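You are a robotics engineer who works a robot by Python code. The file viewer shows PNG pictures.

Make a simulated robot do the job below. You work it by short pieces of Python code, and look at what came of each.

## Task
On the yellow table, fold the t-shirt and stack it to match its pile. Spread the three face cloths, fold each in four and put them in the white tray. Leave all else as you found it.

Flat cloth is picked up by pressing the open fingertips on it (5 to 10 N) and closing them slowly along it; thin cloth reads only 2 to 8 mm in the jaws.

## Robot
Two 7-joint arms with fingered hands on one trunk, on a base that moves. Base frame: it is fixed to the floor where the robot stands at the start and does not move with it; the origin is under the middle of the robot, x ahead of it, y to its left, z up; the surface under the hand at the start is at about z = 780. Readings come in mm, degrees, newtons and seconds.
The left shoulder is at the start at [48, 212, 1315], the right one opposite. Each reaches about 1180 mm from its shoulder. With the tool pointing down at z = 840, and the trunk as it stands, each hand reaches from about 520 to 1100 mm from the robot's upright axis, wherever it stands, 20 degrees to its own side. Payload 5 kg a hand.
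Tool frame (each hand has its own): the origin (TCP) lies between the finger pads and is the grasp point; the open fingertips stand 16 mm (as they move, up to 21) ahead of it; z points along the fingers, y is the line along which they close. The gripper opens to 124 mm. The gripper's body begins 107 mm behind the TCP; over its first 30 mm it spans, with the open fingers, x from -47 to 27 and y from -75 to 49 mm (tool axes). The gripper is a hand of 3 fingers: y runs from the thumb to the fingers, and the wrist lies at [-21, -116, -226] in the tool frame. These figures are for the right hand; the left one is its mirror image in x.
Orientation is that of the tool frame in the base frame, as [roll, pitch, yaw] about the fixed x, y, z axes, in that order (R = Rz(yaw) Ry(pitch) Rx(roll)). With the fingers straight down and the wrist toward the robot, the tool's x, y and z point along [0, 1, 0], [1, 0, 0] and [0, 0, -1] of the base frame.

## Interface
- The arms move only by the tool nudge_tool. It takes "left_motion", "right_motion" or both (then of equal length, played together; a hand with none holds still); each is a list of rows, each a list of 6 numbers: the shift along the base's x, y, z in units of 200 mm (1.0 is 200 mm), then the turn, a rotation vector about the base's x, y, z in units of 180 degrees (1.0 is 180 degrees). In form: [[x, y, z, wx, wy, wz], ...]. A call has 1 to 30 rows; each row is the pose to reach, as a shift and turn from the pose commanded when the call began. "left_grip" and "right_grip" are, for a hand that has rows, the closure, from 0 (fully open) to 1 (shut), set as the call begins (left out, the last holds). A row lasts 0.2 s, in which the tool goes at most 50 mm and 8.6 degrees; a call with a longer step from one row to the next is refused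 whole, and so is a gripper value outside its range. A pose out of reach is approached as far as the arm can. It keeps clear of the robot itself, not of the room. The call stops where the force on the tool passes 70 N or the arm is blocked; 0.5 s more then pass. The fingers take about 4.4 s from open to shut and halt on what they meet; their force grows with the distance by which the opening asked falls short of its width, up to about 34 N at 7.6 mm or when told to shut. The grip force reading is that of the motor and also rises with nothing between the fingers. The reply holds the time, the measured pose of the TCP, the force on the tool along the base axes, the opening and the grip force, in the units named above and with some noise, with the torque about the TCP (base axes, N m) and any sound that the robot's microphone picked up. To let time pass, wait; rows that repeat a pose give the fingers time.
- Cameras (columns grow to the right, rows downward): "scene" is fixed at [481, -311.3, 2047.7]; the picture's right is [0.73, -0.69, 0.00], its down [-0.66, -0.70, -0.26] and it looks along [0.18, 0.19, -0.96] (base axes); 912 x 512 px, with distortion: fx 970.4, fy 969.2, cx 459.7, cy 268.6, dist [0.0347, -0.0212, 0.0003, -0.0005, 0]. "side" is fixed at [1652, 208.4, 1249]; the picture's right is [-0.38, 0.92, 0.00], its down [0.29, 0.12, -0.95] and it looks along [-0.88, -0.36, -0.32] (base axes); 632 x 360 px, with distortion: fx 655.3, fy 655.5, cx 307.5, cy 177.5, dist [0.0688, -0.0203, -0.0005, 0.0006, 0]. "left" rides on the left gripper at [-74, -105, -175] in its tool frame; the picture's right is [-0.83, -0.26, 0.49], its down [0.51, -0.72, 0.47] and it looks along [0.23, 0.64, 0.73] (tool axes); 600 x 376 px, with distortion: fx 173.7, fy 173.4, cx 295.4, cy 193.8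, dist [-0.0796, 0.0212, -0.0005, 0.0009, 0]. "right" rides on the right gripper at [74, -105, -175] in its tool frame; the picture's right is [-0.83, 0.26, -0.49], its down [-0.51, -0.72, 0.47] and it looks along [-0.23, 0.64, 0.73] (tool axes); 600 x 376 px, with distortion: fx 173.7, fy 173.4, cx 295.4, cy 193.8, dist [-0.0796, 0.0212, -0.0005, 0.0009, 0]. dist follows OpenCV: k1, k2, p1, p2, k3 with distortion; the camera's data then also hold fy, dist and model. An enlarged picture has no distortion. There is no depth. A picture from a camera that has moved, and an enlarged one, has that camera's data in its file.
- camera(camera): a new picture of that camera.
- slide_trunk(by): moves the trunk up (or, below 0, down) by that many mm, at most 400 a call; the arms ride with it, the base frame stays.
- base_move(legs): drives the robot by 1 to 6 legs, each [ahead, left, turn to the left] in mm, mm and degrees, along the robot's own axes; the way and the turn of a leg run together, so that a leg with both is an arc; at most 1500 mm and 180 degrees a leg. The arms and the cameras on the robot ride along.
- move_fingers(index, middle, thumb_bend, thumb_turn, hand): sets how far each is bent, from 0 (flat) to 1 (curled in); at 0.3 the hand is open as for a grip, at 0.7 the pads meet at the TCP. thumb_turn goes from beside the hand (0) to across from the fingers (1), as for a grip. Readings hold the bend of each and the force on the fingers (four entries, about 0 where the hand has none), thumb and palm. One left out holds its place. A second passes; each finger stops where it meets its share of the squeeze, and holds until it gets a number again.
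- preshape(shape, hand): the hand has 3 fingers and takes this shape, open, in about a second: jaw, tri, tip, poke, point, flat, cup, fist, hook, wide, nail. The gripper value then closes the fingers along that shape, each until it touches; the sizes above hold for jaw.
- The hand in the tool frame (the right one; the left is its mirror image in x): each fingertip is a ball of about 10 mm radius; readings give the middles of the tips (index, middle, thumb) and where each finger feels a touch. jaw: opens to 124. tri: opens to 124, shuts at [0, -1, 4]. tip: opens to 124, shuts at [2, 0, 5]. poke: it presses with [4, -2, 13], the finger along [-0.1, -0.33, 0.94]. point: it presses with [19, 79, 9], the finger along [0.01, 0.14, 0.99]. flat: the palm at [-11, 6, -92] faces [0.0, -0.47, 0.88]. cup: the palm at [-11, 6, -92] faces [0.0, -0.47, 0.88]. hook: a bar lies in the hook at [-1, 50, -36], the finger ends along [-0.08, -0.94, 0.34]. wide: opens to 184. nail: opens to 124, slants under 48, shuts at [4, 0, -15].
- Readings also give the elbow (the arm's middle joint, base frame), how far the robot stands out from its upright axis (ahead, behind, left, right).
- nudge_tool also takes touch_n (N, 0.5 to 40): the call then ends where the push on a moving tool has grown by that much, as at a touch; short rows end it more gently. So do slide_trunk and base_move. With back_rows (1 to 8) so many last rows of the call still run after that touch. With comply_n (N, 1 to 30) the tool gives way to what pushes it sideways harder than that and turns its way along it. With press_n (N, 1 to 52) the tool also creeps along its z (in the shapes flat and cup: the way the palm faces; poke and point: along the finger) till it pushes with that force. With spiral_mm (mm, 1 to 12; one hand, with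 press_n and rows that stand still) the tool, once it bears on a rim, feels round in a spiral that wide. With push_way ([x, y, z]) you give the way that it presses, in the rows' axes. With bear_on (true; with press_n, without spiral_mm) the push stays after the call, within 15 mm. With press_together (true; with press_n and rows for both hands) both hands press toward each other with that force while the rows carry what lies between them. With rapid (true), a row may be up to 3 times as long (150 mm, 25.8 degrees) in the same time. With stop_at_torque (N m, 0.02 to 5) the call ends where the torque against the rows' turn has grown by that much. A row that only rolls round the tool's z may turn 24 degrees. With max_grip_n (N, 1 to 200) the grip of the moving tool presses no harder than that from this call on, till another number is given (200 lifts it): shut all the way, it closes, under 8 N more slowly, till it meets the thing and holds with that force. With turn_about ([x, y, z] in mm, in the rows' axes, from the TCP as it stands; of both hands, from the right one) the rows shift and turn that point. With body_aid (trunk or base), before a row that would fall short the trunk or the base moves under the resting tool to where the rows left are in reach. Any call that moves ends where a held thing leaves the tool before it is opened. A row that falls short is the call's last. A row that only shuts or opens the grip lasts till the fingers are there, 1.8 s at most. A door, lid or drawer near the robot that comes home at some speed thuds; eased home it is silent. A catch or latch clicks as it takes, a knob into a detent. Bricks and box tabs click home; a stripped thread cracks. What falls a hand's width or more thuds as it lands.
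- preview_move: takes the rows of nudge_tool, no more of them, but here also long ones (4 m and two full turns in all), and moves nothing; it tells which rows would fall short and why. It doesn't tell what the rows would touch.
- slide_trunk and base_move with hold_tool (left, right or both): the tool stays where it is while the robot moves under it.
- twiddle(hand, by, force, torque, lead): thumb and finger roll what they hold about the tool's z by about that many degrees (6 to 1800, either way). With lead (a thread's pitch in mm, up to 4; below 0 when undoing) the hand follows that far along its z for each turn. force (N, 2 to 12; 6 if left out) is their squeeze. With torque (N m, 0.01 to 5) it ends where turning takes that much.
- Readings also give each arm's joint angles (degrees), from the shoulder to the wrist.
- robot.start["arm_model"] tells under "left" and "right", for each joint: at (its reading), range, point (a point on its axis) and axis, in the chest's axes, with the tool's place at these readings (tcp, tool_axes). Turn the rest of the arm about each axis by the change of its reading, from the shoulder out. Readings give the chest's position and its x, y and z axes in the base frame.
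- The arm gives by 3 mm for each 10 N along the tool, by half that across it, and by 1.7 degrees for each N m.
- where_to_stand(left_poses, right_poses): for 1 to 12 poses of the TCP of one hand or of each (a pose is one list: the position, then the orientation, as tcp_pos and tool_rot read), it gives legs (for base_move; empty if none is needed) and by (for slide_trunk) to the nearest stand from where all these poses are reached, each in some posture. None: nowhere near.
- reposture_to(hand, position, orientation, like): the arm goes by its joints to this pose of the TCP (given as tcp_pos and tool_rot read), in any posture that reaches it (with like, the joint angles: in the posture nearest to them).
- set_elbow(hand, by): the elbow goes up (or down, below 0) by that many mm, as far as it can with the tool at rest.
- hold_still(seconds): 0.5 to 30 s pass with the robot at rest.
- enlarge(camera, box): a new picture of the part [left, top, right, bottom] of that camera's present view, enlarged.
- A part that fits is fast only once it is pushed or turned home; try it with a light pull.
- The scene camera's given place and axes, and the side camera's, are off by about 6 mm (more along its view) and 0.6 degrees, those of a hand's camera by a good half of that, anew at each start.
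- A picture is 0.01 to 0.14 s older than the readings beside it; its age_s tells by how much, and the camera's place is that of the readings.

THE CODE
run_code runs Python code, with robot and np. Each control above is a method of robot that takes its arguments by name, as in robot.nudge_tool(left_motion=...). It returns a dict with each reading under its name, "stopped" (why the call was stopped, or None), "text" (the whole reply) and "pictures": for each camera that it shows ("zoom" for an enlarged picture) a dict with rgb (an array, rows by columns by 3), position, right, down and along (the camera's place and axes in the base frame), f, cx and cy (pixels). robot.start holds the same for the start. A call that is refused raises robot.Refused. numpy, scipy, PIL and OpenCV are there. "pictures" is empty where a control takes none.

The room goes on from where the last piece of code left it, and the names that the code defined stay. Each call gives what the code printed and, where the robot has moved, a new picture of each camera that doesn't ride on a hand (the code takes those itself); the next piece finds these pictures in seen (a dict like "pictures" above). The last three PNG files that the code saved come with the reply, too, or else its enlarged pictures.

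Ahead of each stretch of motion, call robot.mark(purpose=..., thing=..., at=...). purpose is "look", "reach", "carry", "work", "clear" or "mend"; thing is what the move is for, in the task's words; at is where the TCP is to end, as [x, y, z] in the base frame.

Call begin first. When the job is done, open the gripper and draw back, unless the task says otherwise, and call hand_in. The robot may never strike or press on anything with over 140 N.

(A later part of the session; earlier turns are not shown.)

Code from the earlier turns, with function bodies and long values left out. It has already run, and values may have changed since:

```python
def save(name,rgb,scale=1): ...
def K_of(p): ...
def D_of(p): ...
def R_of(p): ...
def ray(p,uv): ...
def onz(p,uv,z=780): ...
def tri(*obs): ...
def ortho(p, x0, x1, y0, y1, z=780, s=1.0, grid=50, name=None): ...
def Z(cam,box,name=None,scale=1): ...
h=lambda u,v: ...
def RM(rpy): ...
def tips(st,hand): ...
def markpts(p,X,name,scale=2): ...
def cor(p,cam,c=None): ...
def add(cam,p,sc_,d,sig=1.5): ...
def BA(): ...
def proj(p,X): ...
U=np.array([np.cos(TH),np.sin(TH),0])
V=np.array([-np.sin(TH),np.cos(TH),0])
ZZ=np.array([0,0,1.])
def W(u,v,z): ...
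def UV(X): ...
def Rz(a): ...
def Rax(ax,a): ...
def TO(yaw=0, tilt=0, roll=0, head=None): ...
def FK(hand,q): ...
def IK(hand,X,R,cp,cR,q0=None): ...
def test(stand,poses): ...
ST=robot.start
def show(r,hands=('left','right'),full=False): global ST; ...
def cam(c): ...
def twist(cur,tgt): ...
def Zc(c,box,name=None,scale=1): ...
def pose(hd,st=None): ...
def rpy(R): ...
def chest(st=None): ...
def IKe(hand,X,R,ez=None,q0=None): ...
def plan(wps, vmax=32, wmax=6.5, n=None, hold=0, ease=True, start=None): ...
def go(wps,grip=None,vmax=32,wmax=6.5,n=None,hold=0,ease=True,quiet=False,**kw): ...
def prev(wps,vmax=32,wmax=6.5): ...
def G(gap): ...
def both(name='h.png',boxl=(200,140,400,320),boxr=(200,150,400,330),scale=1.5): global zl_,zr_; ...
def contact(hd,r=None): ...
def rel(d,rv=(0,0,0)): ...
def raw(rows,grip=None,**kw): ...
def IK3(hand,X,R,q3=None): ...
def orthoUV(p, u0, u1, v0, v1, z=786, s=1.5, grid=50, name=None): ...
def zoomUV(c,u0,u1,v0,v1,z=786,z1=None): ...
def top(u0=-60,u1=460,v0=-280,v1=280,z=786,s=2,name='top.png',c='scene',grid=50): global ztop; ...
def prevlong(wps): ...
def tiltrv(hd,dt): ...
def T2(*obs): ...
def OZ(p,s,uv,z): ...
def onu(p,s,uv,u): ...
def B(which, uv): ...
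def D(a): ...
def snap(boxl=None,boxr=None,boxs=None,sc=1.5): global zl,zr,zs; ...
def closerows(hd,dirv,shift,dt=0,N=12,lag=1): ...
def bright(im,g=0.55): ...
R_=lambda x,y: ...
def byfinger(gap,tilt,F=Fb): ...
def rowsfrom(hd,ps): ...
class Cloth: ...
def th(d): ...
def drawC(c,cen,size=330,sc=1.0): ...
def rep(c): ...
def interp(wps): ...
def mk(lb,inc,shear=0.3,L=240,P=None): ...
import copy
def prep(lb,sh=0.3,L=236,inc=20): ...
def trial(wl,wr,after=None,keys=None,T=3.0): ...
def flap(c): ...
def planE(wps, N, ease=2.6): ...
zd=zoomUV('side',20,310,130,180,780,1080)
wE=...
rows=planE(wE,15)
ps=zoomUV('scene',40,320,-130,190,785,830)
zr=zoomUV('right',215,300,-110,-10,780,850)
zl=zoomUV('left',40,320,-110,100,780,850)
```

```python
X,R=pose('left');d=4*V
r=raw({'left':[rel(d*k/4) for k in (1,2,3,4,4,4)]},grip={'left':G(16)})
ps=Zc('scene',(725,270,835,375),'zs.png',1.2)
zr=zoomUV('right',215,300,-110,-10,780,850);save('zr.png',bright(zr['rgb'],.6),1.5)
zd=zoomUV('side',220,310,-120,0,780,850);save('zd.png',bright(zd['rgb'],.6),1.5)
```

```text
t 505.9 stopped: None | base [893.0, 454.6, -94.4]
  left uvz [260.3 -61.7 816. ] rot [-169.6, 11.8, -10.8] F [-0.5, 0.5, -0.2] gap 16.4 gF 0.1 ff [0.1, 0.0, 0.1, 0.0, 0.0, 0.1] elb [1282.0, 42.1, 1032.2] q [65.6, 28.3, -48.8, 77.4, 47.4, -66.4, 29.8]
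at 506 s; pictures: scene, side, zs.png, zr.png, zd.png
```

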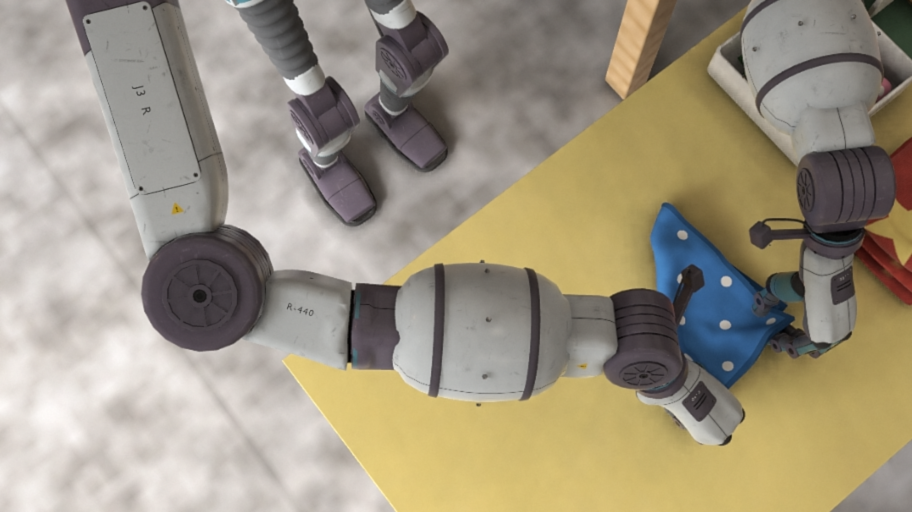

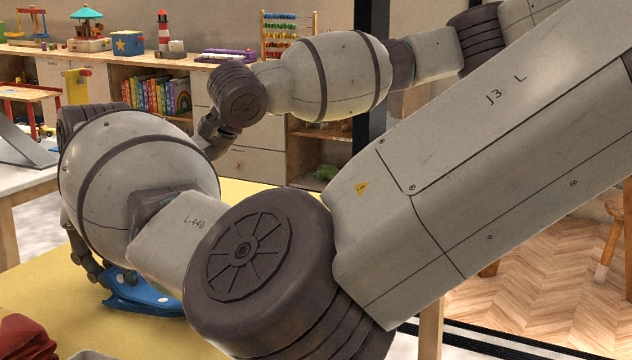

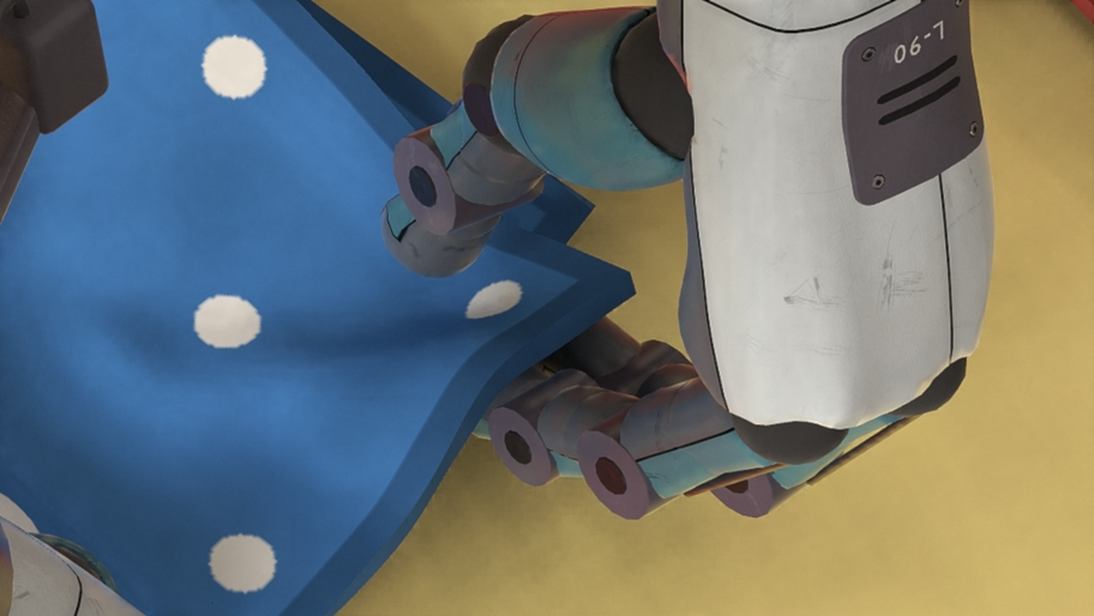

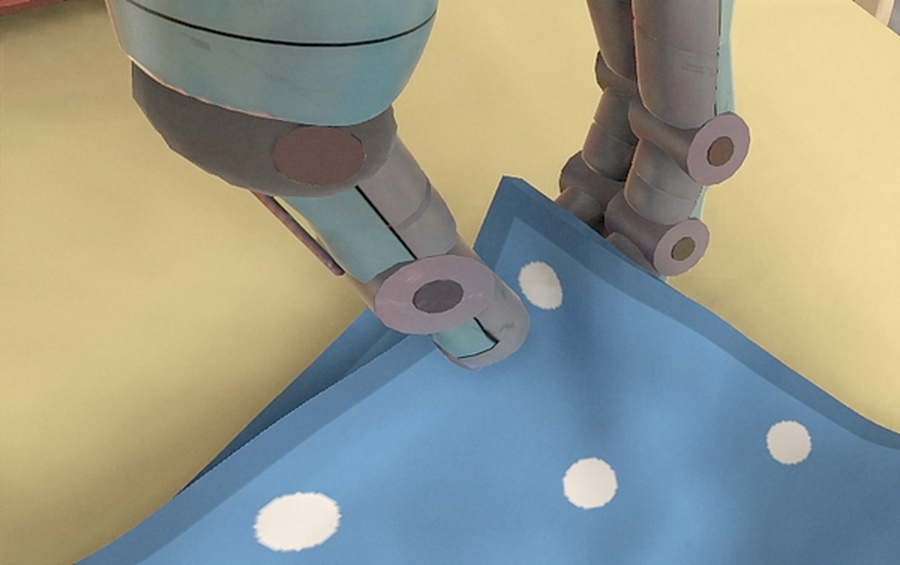

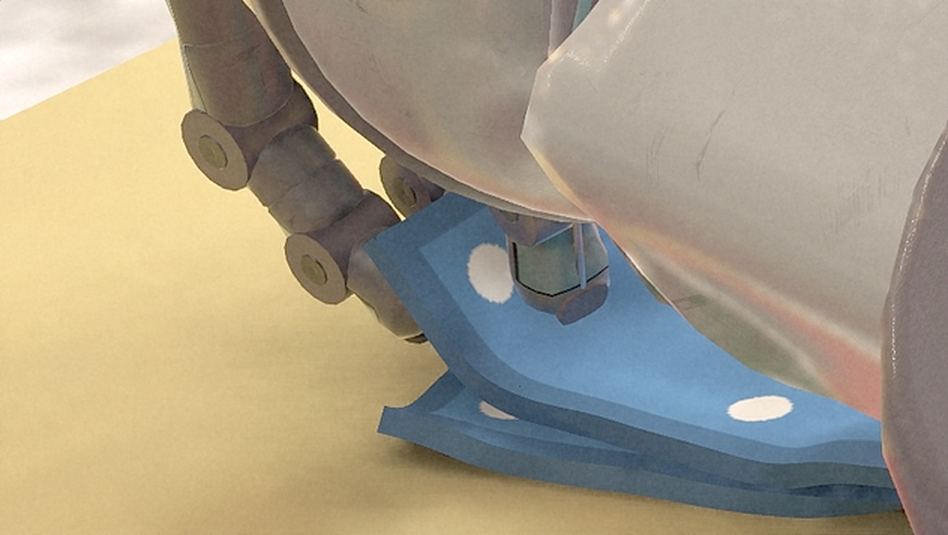

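```python
X,R=pose('left')
def tl(nm,*o):
    p,e=T2(*o);print(nm,p,e,(R.T@(W(*p)-X)).round(0));return p
tl('dot',(ps,1.2,(494,300)),(zr,1.5,(541,285)),(zd,1.5,(492,273)))
tl('tip',(ps,1.2,(630,272)),(zr,1.5,(503,177)),(zd,1.5,(378,240)))
tl('Ctip',(ps,1.2,(594,207)),(zd,1.5,(385,408)))
tl('dot3',(ps,1.2,(242,563)),(zr,1.5,(789,442)))
tl('dotm',(ps,1.2,(227,321)),(zr,1.5,(590,483)))
print([(R.T@(t-X)).round(0) for t in tips(ST,'left')],[UV(t).round(0) for t in tips(ST,'left')])
for u in (280,270,260): print(onu(zd,1.5,(445,372),u))
```

```text
dot [263. -61. 810.] [1.1, 1.3, 0.6] [ 4. -0.  5.]
tip [284. -75. 825.] [1.4, 1.3, 1.1] [ 23.   8. -16.]
Ctip [302. -59. 794.] [0.5, 0.5] [45. -4. 14.]
dot3 [185. -69. 798.] [0.0, 0.0] [-69.  21.  30.]
dotm [217. -27. 802.] [0.5, 0.5] [-43. -25.  28.]
[array([-9., 19.,  5.]), array([16., 18.,  5.]), array([ -1., -19.,   4.])] [array([248., -78., 810.]), array([272., -80., 805.]), array([261., -42., 815.])]
[280. -62. 792.]
[270. -72. 785.]
[260. -82. 777.]
at 506 s; pictures: none, as the robot has not moved
```

```python
d=5*V+6.5*ZZ+2*U
r=raw({'left':[rel(d*k) for k in (0.5,0.9,1,1,1,1)]},grip={'left':1})
zr=zoomUV('right',215,300,-110,-10,780,850);save('zr.png',bright(zr['rgb'],.6),1.5)
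zd=zoomUV('side',220,310,-120,0,780,850);save('zd.png',bright(zd['rgb'],.6),1.5)
```

```text
t 507.5 stopped: None | base [893.0, 454.6, -94.4]
  left uvz [262.9 -57.3 822.6] rot [-169.6, 11.9, -10.8] F [-0.5, 0.5, -0.3] gap 0.0 gF 34.2 ff [0.0, 0.0, 0.0, 0.0, 0.0, 0.1] elb [1288.2, 45.0, 1033.1] q [65.4, 29.0, -48.6, 78.9, 47.6, -67.1, 30.3]
at 508 s; pictures: scene, side, zr.png, zd.png
```

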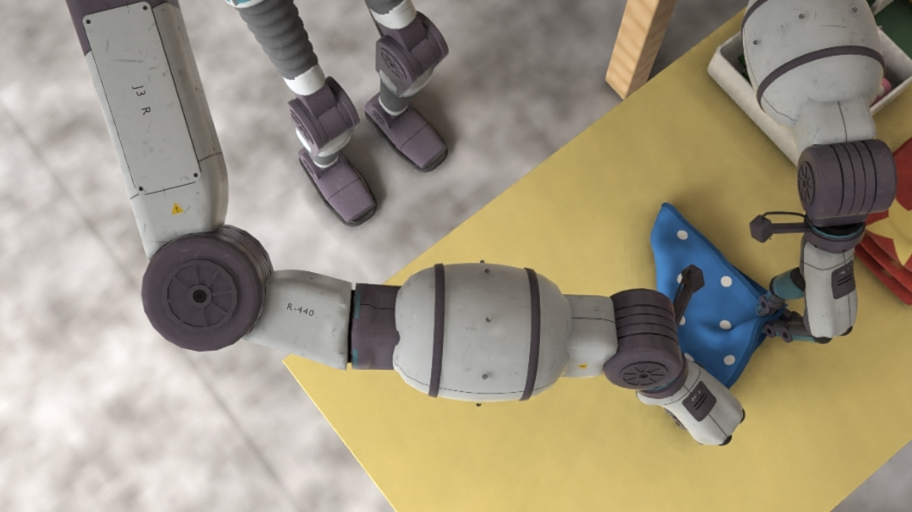

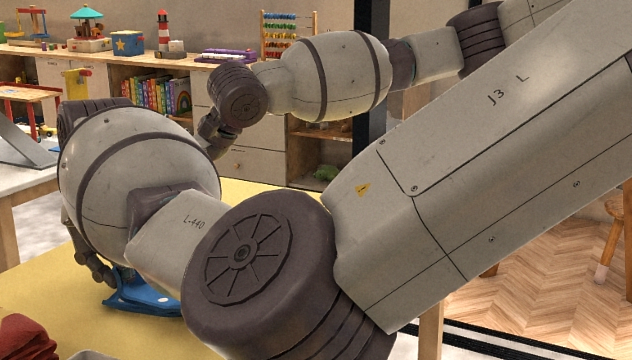

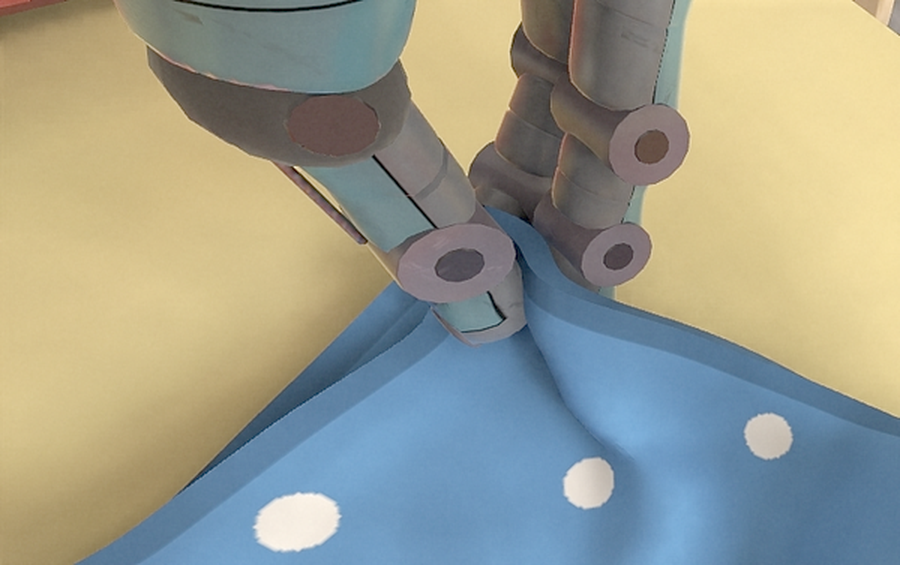

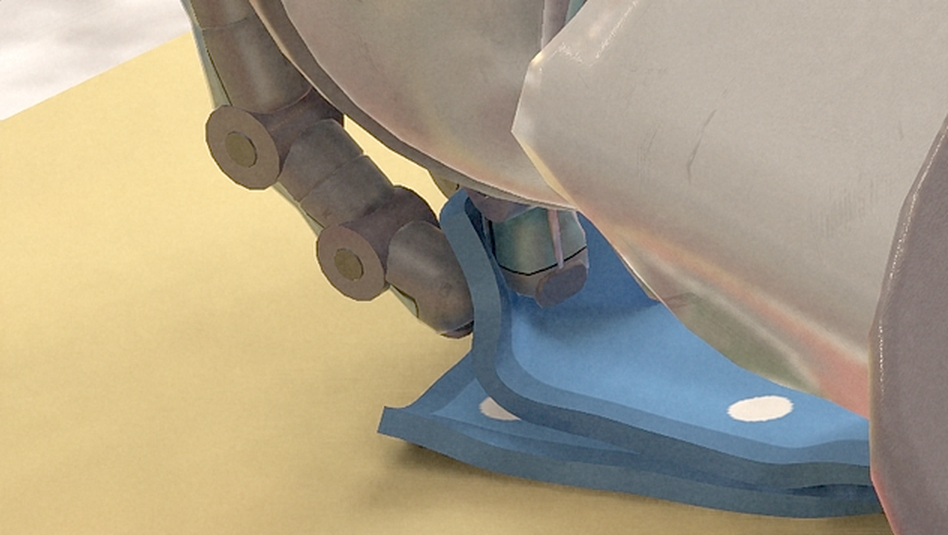

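```python
robot.mark(purpose='work',thing='blue face cloth: lift it by two corners to spread it',at=W(263,150,1068).tolist())
wE={'right':[(104,-66,816,8,-6,5),(104,-35,860,8,-4,6),(102,30,945,8,0,8),(100,105,1025,8,4,10),(99,150,1052,8,5,10)],
    'left':[(263,-57,822.5,-8,-10,-12),(263,-32,868,-8,-8,-13),(263,30,958,-8,-2,-14),(263,105,1040,-8,4,-15),(263,150,1068,-8,5,-15)]}
rows=planE(wE,15)
r=raw(rows)
ps=zoomUV('scene',20,320,60,250,800,1070);save('zs.png',ps['rgb'],1.3)
zl=zoomUV('left',20,310,120,180,790,1080);zr=zoomUV('right',20,310,120,180,790,1080);save('h.png',np.vstack([bright(zl['rgb'],.7),bright(zr['rgb'],.7)]),1.5)
```

```text
right max step 24.6 1.1
left max step 24.9 1.6
t 511.0 stopped: None | base [893.0, 454.6, -94.4]
  right uvz [  98.8  149.9 1051.4] rot [175.0, -9.9, 3.7] F [-0.1, 0.4, 0.1] gap 0.0 gF 34.1 ff [0.0, 0.0, 0.0, 0.1, 0.0, 0.0] elb [334.1, 121.0, 1174.0] q [83.6, 46.6, -69.3, 130.0, 40.6, -79.7, 74.0]
  left uvz [ 262.6  150.7 1067.4] rot [175.1, 14.9, -14.0] F [-0.4, 0.5, -0.7] gap 0.0 gF 33.6 ff [0.0, 0.0, 0.0, 0.0, 0.0, 0.0] elb [1434.2, 127.1, 1082.0] q [59.4, 49.2, -37.5, 130.7, 47.0, -80.0, 54.9]
at 512 s; pictures: scene, side, zs.png, h.png
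```

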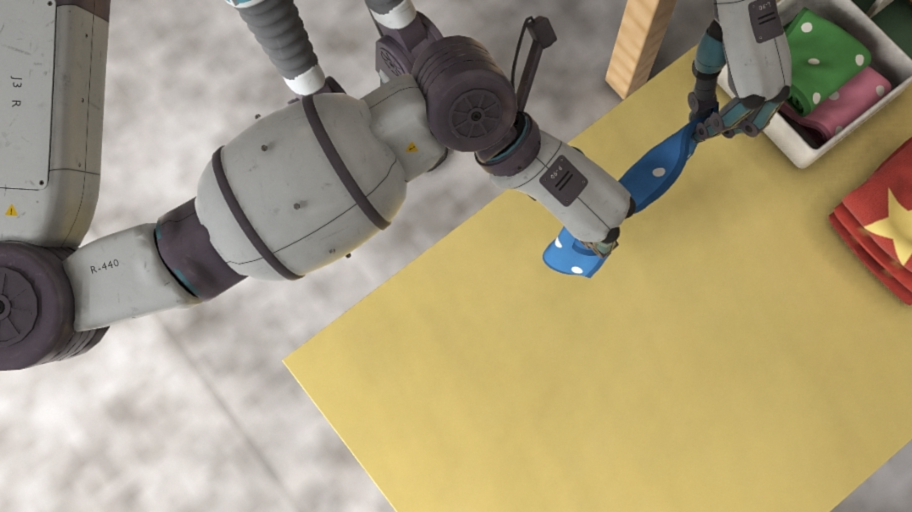

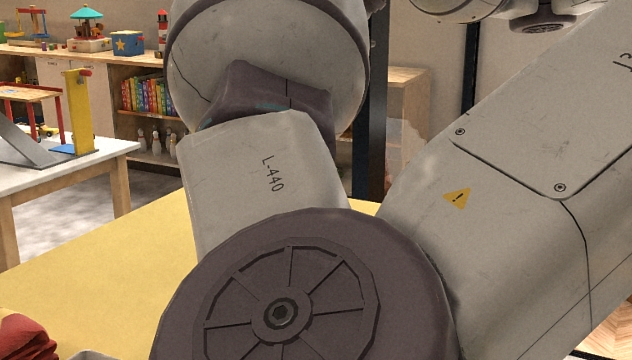

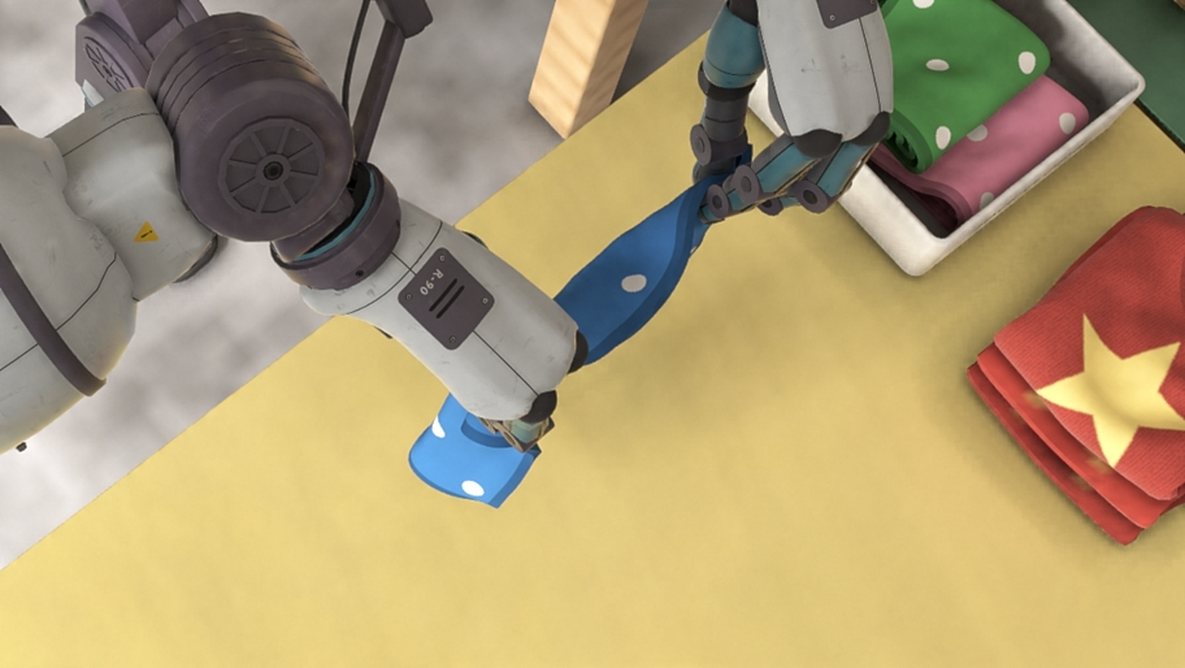

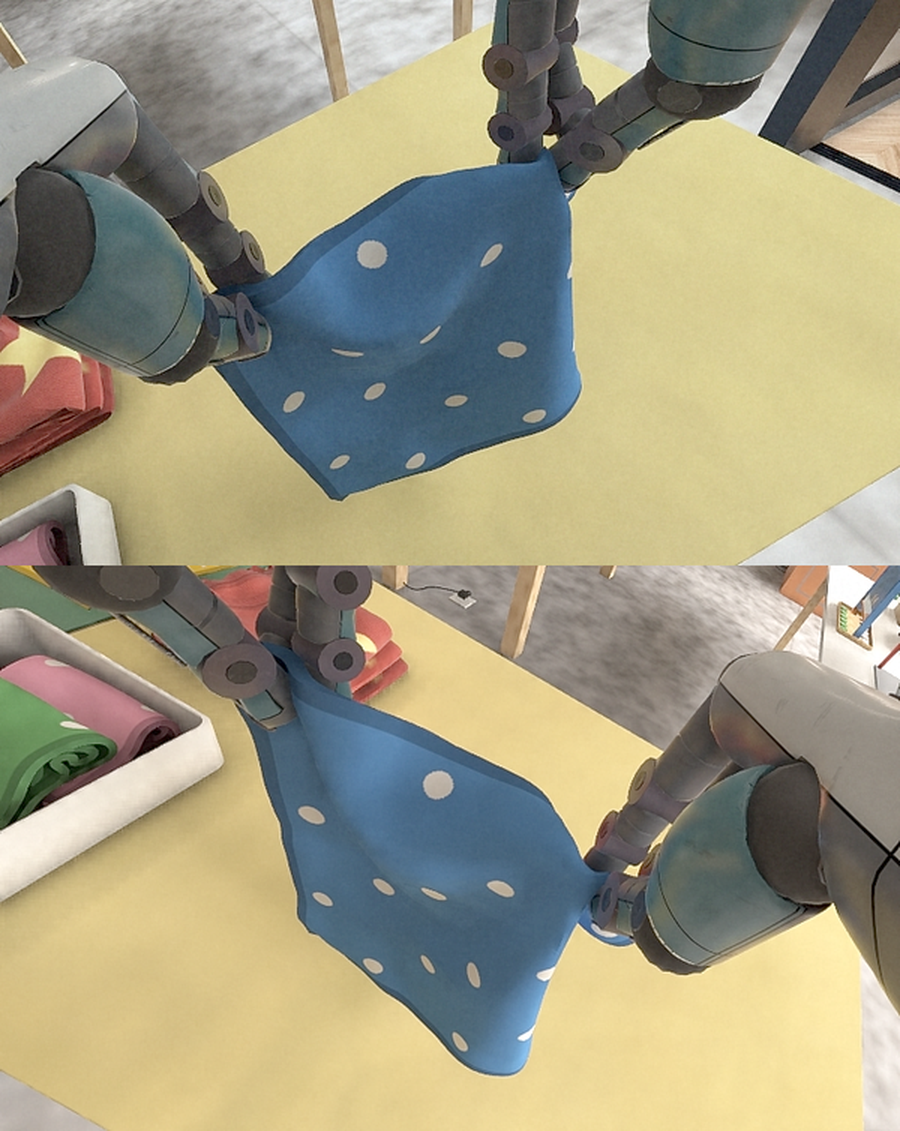

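```python
def hh(nm,a,b):
    p,e=T2((zl,1.5,a),(zr,1.5,(b[0],b[1]-565)));print(nm,p,e);return p
hh('A',(338,498),(308,933));hh('dot3',(372,254),(439,785));hh('l2',(293,402),(311,815));hh('l3',(339,462),(322,900))
hh('m1',(347,353),(383,886));hh('m2',(430,335),(434,894));hh('r1',(491,255),(500,888));hh('b1',(415,461),(372,966));hh('b2',(534,416),(460,1041));hh('c1',(512,349),(474,974));hh('c2',(456,401),(428,964))
hh('hemkink',(425,175),(545,795));hh('lobe',(578,400),(515,1075))
for z in (820,840,860,880): print(z,OZ(ps,1.3,(498,507),z),OZ(ps,1.3,(410,460),z),OZ(ps,1.3,(473,488),z+15))
print(OZ(ps,1.3,(540,452),1030))
zs=Zc('scene',(525,205,645,295),'zs.png',1.2)
zr2=zoomUV('right',40,130,90,190,960,1070);save('zr.png',bright(zr2['rgb'],.7),1.5)
```

```text
A [269. 165. 810.] [0.5, 0.5]
dot3 [ 194.  141. 1041.] [0.3, 0.3]
l2 [262. 151. 965.] [0.6, 0.6]
l3 [255. 161. 876.] [2.3, 2.3]
m1 [216. 141. 936.] [12.1, 12.1]
m2 [177. 159. 972.] [0.7, 0.7]
r1 [ 144.  163. 1026.] [0.1, 0.1]
b1 [207. 173. 839.] [3.4, 3.4]
b2 [124. 190. 856.] [2.9, 2.9]
c1 [136. 176. 943.] [1.6, 1.6]
c2 [168. 167. 888.] [2.6, 2.6]
hemkink [ 149.  120. 1049.] [0.5, 0.5]
lobe [ 75. 183. 811.] [4.6, 4.6]
820 [110. 122. 820.] [ 86. 183. 820.] [102. 140. 835.]
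840 [105. 119. 840.] [ 81. 180. 840.] [ 97. 137. 855.]
860 [ 99. 117. 860.] [ 76. 176. 860.] [ 91. 134. 875.]
880 [ 94. 115. 880.] [ 71. 173. 880.] [ 86. 132. 895.]
[  93.  105. 1030.]
at 516 s; pictures: zs.png, zr.png
```

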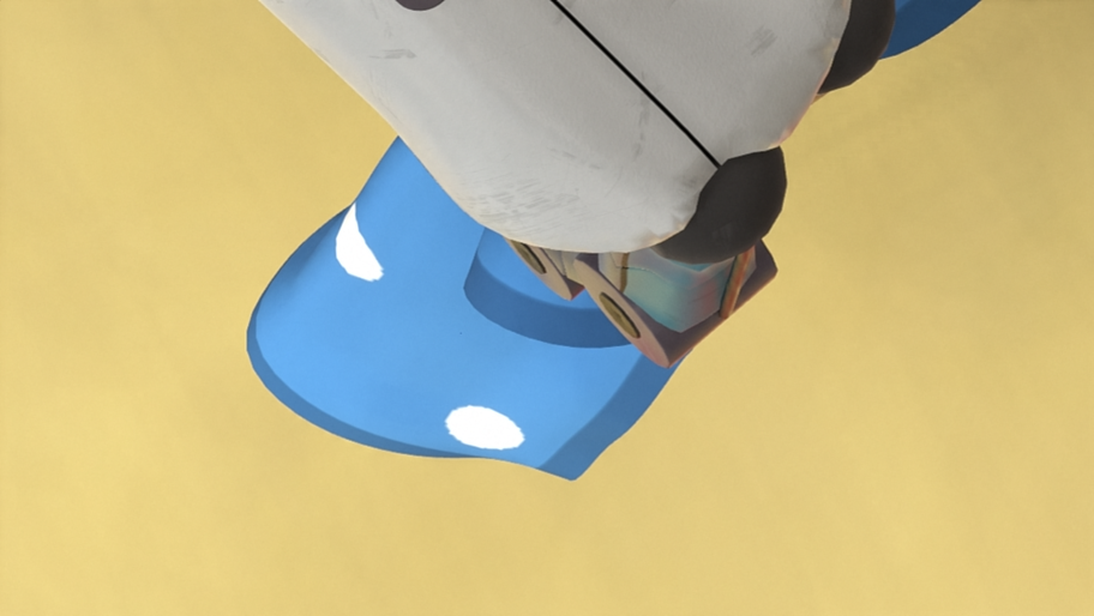

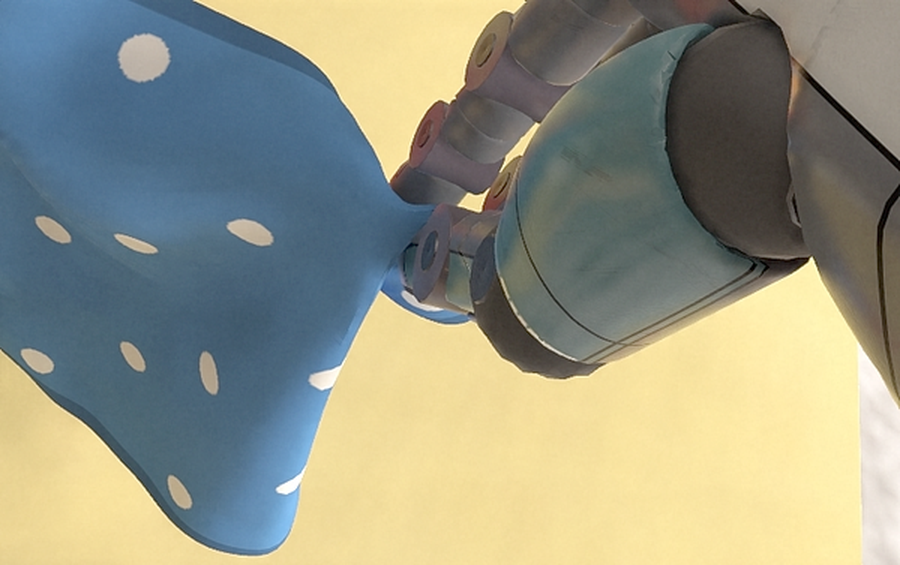

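```python
XL1,RL1=pose('left');XR1,RR1=pose('right')
def mk2(lb,sh=0.2,L=265,N=19,wide=False):
    c=Cloth(lb,L=L,N=N,shear=sh);a,b=c.ab.T
    c.x=np.array([W(34+aa*0.93,150-(0.8*max(0,70-aa)),1082-bb) for aa,bb in c.ab])
    locL=np.c_[a-(L-21),0*a,b-12]
    iL=np.where((abs(locL[:,0]-2)<17)&(abs(locL[:,2]-2)<14))[0]
    locR=np.c_[a-66,-4*np.clip((b-22)/7,-1,1)-np.maximum(0,b-38)*0.7,-10+abs(b-22)*0.9]
    iR=np.where((abs(a-66)<12)&(b>(-1 if wide else 10))&(b<46))[0]
    c.pins={'left':(iL,locL[iL]),'right':(iR,locR[iR])}
    for hd,(X,R) in (('left',(XL1,RL1)),('right',(XR1,RR1))):
        i,l=c.pins[hd];c.x[i]=X+l@R.T
    c.damp=30;c.step(0.5,interp({'left':[(XL1,RL1)]*2,'right':[(XR1,RR1)]*2}));c.damp=9
    c.step(2.5,interp({'left':[(XL1,RL1)]*2,'right':[(XR1,RR1)]*2}));return c
B2={k:mk2(*k) for k in ((18,.2),(22,.2),(26,.2),(22,.04))}
out=[]
for k,c in B2.items(): print(k,end='');rep(c);out.append(drawC(c,W(170,150,940)))
save('sim.png',np.hstack(out))
```

```text
(18, 0.2)   B [  70.  167. 1048.] tipdir 192;   D [ 282.  135. 1068.] tipdir 46;   A [284. 167. 814.] tipdir 109;   C [ 67. 162. 813.] tipdir 326;
(22, 0.2)   B [  95.  129. 1071.] tipdir 86;   D [ 284.  138. 1072.] tipdir 48;   A [287. 171. 815.] tipdir 105;   C [ 54. 150. 815.] tipdir 319;
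(26, 0.2)   B [  38.  119. 1043.] tipdir 325;   D [ 284.  139. 1072.] tipdir 50;   A [290. 176. 816.] tipdir 102;   C [ 39. 139. 817.] tipdir 301;
(22, 0.04)   B [  98.  187. 1016.] tipdir 137;   D [ 284.  140. 1074.] tipdir 58;   A [289. 171. 814.] tipdir 95;   C [ 62. 123. 815.] tipdir 340;
at 516 s; pictures: sim.png
```

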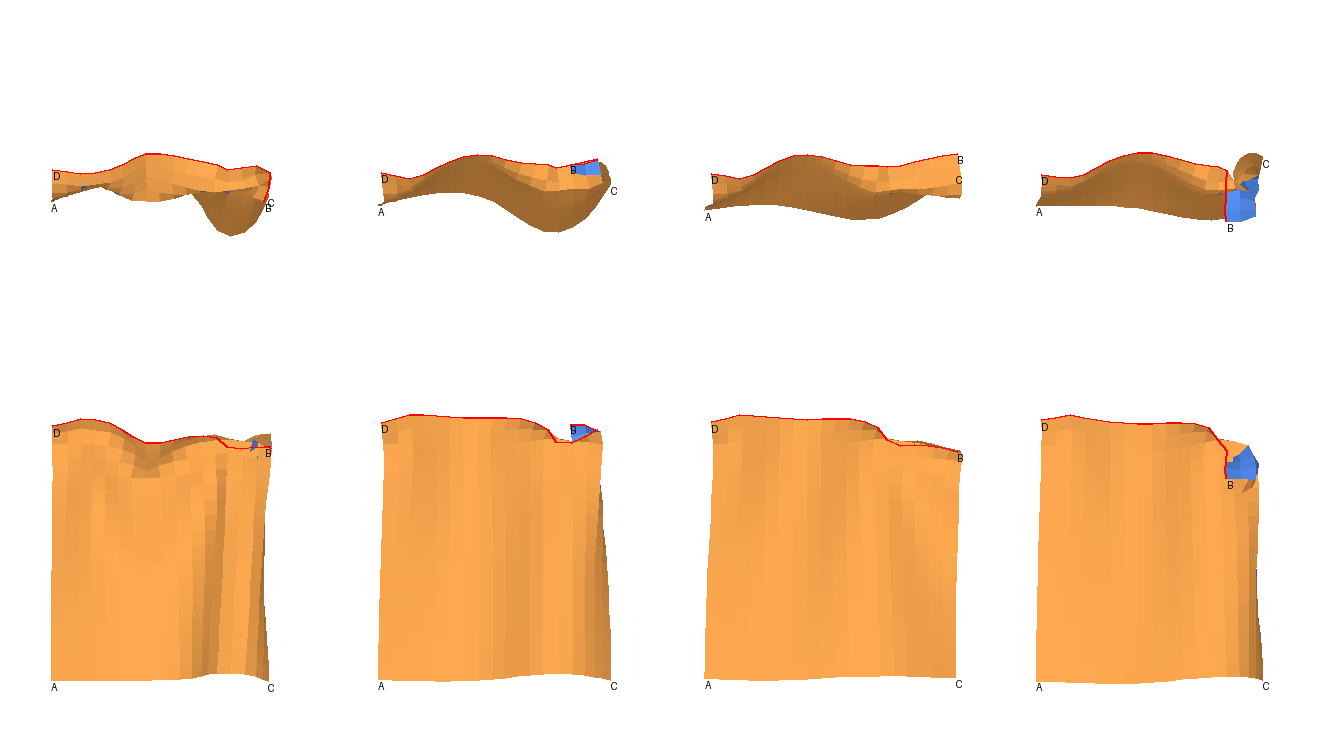

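```python
robot.mark(purpose='work',thing='blue face cloth: spread it flat on the table',at=W(268,-20,1056).tolist())
wE={'right':[(99,150,1051.5,8,5,10),(96,70,1040,0,3,6),(94,-20,1022,-9,0,3)],
    'left':[(263,150.5,1067.5,-8,5,-15),(266,70,1066,-8,3,-14),(268,-20,1060,-8,0,-13)]}
rows=planE(wE,11)
r=raw(rows)
ps=zoomUV('scene',20,320,-110,80,800,1070);save('zs.png',ps['rgb'],1.3)
zl=zoomUV('left',20,310,-70,10,790,1080);zr=zoomUV('right',20,310,-70,10,790,1080);save('h.png',np.vstack([bright(zl['rgb'],.7),bright(zr['rgb'],.7)]),1.5)
```

```text
right max step 18.6 2.2
left max step 18.5 0.7
t 518.4 stopped: None | base [893.0, 454.7, -94.4]
  right uvz [  94.2  -20.  1021.4] rot [180.0, -3.0, -13.6] F [-0.2, 0.3, 0.3] gap 0.0 gF 34.1 ff [0.0, 0.0, 0.0, 0.0, 0.1, 0.1] elb [423.0, 40.1, 1181.0] q [89.0, 32.7, -72.1, 101.3, 39.9, -85.9, 73.2]
  left uvz [ 267.4  -20.2 1059.6] rot [179.7, 13.1, -13.3] F [-0.7, 0.7, -0.4] gap 0.0 gF 34.4 ff [0.0, 0.0, 0.0, 0.0, 0.0, 0.0] elb [1348.0, 38.0, 1094.8] q [71.4, 37.1, -41.6, 101.9, 50.2, -78.9, 39.5]
at 519 s; pictures: scene, side, zs.png, h.png
```

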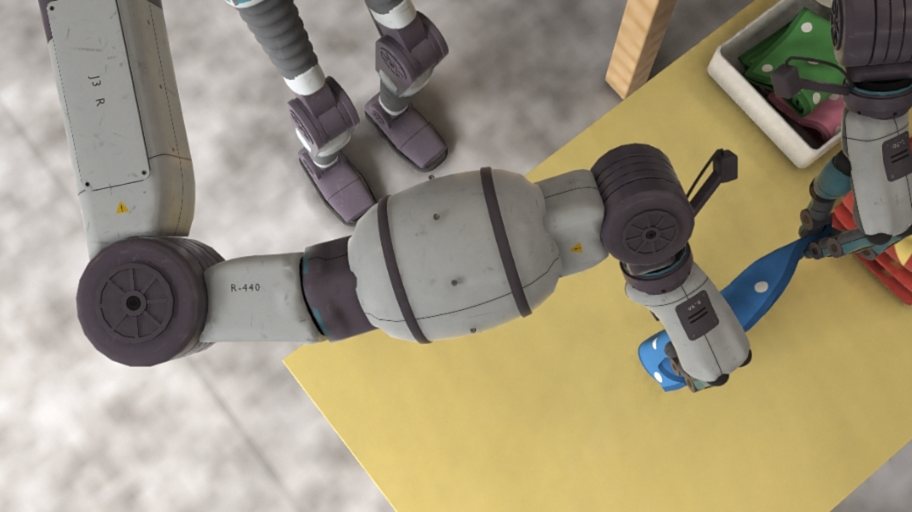

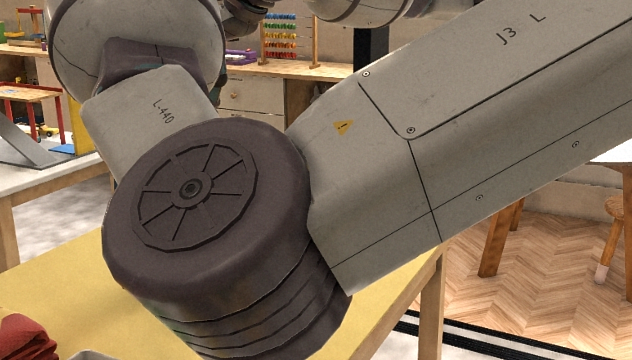

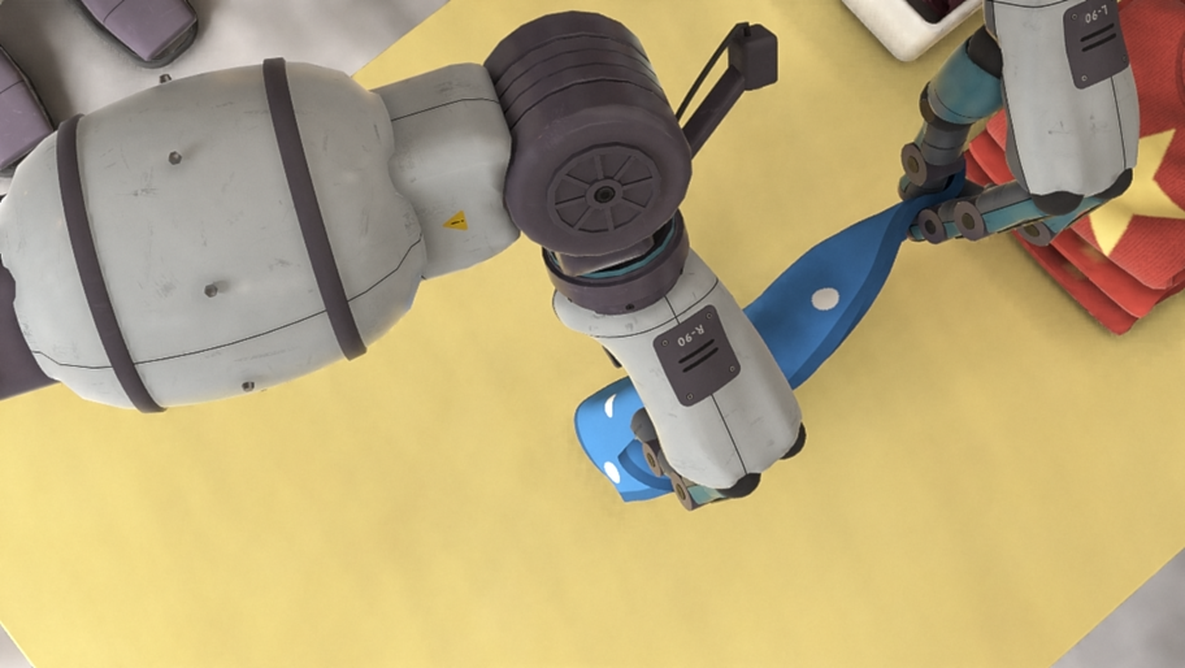

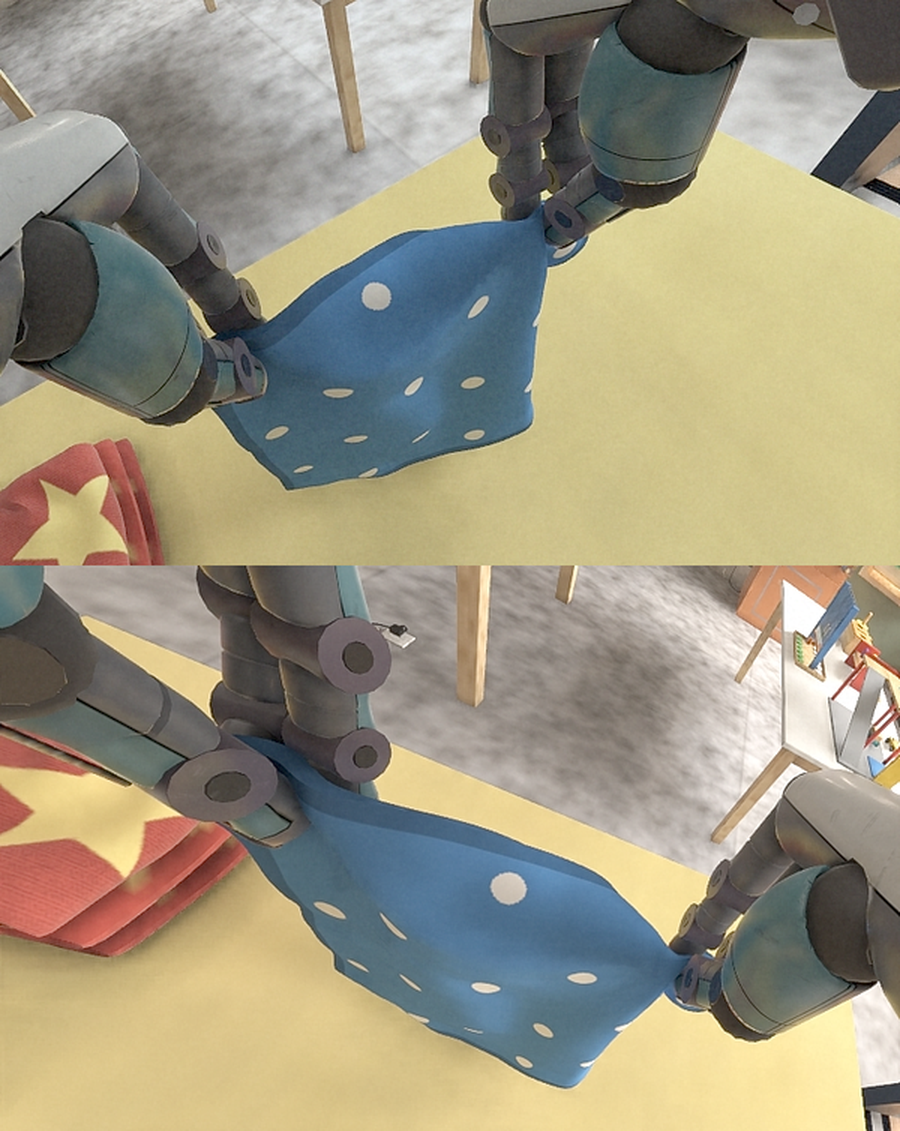

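```python
hh('A',(288,489),(337,970));hh('b2',(474,435),(524,1062));hh('lobe',(530,427),(575,1086));hh('b1',(368,473),(418,1019))
for z in (790,805,820): print(z,OZ(ps,1.3,(625,501),z),OZ(ps,1.3,(576,420),z))
XL1,RL1=pose('left');XR1,RR1=pose('right')
def mk3(lb,sh=0.2,L=265,N=19,a0=70):
    c=Cloth(lb,L=L,N=N,shear=sh);a,b=c.ab.T
    c.x=np.array([W(94+(max(aa,a0)-a0)*0.97+0.2*max(0,a0-aa),-20-(0.98*max(0,a0-aa)),1068-bb) for aa,bb in c.ab])
    locL=np.c_[a-(L-21),0*a,b-12];iL=np.where((abs(locL[:,0]-2)<17)&(abs(locL[:,2]-2)<14))[0]
    locR=np.c_[a-a0,0*a,b-40];iR=np.where((abs(a-a0)<7.4)&(b>25)&(b<46))[0]
    c.pins={'left':(iL,locL[iL]),'right':(iR,locR[iR])}
    for hd,(X,R) in (('left',(XL1,RL1)),('right',(XR1,RR1))):
        i,l=c.pins[hd];c.x[i]=X+l@R.T
    c.damp=30;c.step(0.5,interp({'left':[(XL1,RL1)]*2,'right':[(XR1,RR1)]*2}));c.damp=9
    c.step(2.5,interp({'left':[(XL1,RL1)]*2,'right':[(XR1,RR1)]*2}));return c
B3={k:mk3(*k) for k in ((16,.2),(20,.2),(25,.2),(20,.04))}
out=[]
for k,c in B3.items(): print(k,end='');rep(c);out.append(drawC(c,W(170,-20,940)))
save('sim.png',np.hstack(out))
def lay(du,keys=None):
    out=[]
    for k in keys or B3:
        c=copy.deepcopy(B3[k]);P=[(-20,1060),(-12,1034),(28,990),(92,928),(156,864),(200,823),(214,812)];f=[0,0.25,0.6,0.9,1,1,1]
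        wl=[(W(268+du*q,v,z),TO(-8,0,-13)) for (v,z),q in zip(P,f)];wr=[(W(94+du*q,v-30*(1060-z)/248,z-38*(z-812)/248),TO(-9,0,3)) for (v,z),q in zip(P,f)]
        c.step(3,interp({'left':wl,'right':wr}));del c.pins['right'];c.step(1.2,interp({'left':[wl[-1]]*2}));print(du,k,end='');rep(c);out.append(drawC(c,W(170+du,90,800))[:370])
    return np.hstack(out)
save('sim2.png',np.vstack([lay(0),lay(50),lay(-40)]))
```

```text
A [297. -24. 834.] [2.0, 2.0]
b2 [149.   7. 821.] [1.4, 1.4]
lobe [ 91.  10. 760.] [0.0, 0.0]
b1 [235.  -7. 822.] [2.3, 2.3]
790 [100. -36. 790.] [111.  24. 790.]
805 [ 96. -36. 805.] [107.  23. 805.]
820 [ 92. -36. 820.] [103.  22. 820.]
(16, 0.2)   B [ 42. -40. 979.] tipdir 321;   D [ 286.  -37. 1058.] tipdir 45;   A [304. -13. 808.] tipdir 97;   C [ 53.  -3. 788.] tipdir 231;
(20, 0.2)   B [ 49. -58. 985.] tipdir 347;   D [ 287.  -35. 1062.] tipdir 49;   A [304. -11. 808.] tipdir 97;   C [ 44.  -6. 789.] tipdir 249;
(25, 0.2)   B [  50.  -77. 1013.] tipdir 353;   D [ 287.  -33. 1065.] tipdir 52;   A [304.  -9. 808.] tipdir 97;   C [ 41. -11. 789.] tipdir 261;
(20, 0.04)   B [ 64. -56. 973.] tipdir 12;   D [ 287.  -33. 1065.] tipdir 57;   A [304. -18. 806.] tipdir 93;   C [ 50.  -4. 785.] tipdir 238;
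0 (16, 0.2)   B [ 29. 235. 783.] tipdir 225;   D [285. 197. 805.] tipdir 65;   A [295.   1. 783.] tipdir 91;   C [ 30.  -1. 783.] tipdir 270;
0 (20, 0.2)   B [ 29. 236. 783.] tipdir 225;   D [285. 197. 810.] tipdir 65;   A [293.   1. 783.] tipdir 90;   C [ 28.   0. 783.] tipdir 270;
0 (25, 0.2)   B [ 29. 240. 783.] tipdir 224;   D [290. 226. 812.] tipdir 116;   A [289. -30. 783.] tipdir 44;   C [ 24. -25. 783.] tipdir 314;
0 (20, 0.04)   B [ 28. 234. 783.] tipdir 225;   D [289. 227. 812.] tipdir 121;   A [296. -28. 783.] tipdir 46;   C [ 31. -32. 783.] tipdir 316;
50 (16, 0.2)   B [ 80. 250. 783.] tipdir 221;   D [335. 197. 804.] tipdir 67;   A [329. -31. 783.] tipdir 42;   C [ 64. -15. 783.] tipdir 312;
50 (20, 0.2)   B [ 80. 244. 783.] tipdir 223;   D [335. 196. 810.] tipdir 66;   A [335.  -1. 783.] tipdir 88;   C [ 70.   9. 783.] tipdir 268;
50 (25, 0.2)   B [ 80. 254. 783.] tipdir 220;   D [340. 226. 811.] tipdir 121;   A [322. -32. 783.] tipdir 40;   C [ 58. -10. 783.] tipdir 310;
50 (20, 0.04)   B [ 79. 241. 783.] tipdir 222;   D [339. 228. 809.] tipdir 126;   A [334.  -2. 783.] tipdir 89;   C [ 69.   5. 783.] tipdir 268;
-40 (16, 0.2)   B [ -3. 139. 795.] tipdir 331;   D [249. 201. 814.] tipdir 49;   A [276.  -8. 783.] tipdir 52;   C [ 13. -40. 783.] tipdir 322;
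-40 (20, 0.2)   B [-15. 227. 783.] tipdir 229;   D [245. 197. 812.] tipdir 45;   A [271. -15. 783.] tipdir 50;   C [  6. -37. 783.] tipdir 320;
-40 (25, 0.2)   B [-12. 230. 783.] tipdir 227;   D [250. 226. 812.] tipdir 114;   A [261. -27. 783.] tipdir 47;   C [ -4. -36. 783.] tipdir 317;
-40 (20, 0.04)   B [-12. 224. 783.] tipdir 229;   D [248. 226. 817.] tipdir 110;   A [272. -20. 783.] tipdir 50;   C [  8. -40. 783.] tipdir 319;
at 519 s; pictures: sim.png, sim2.png
```

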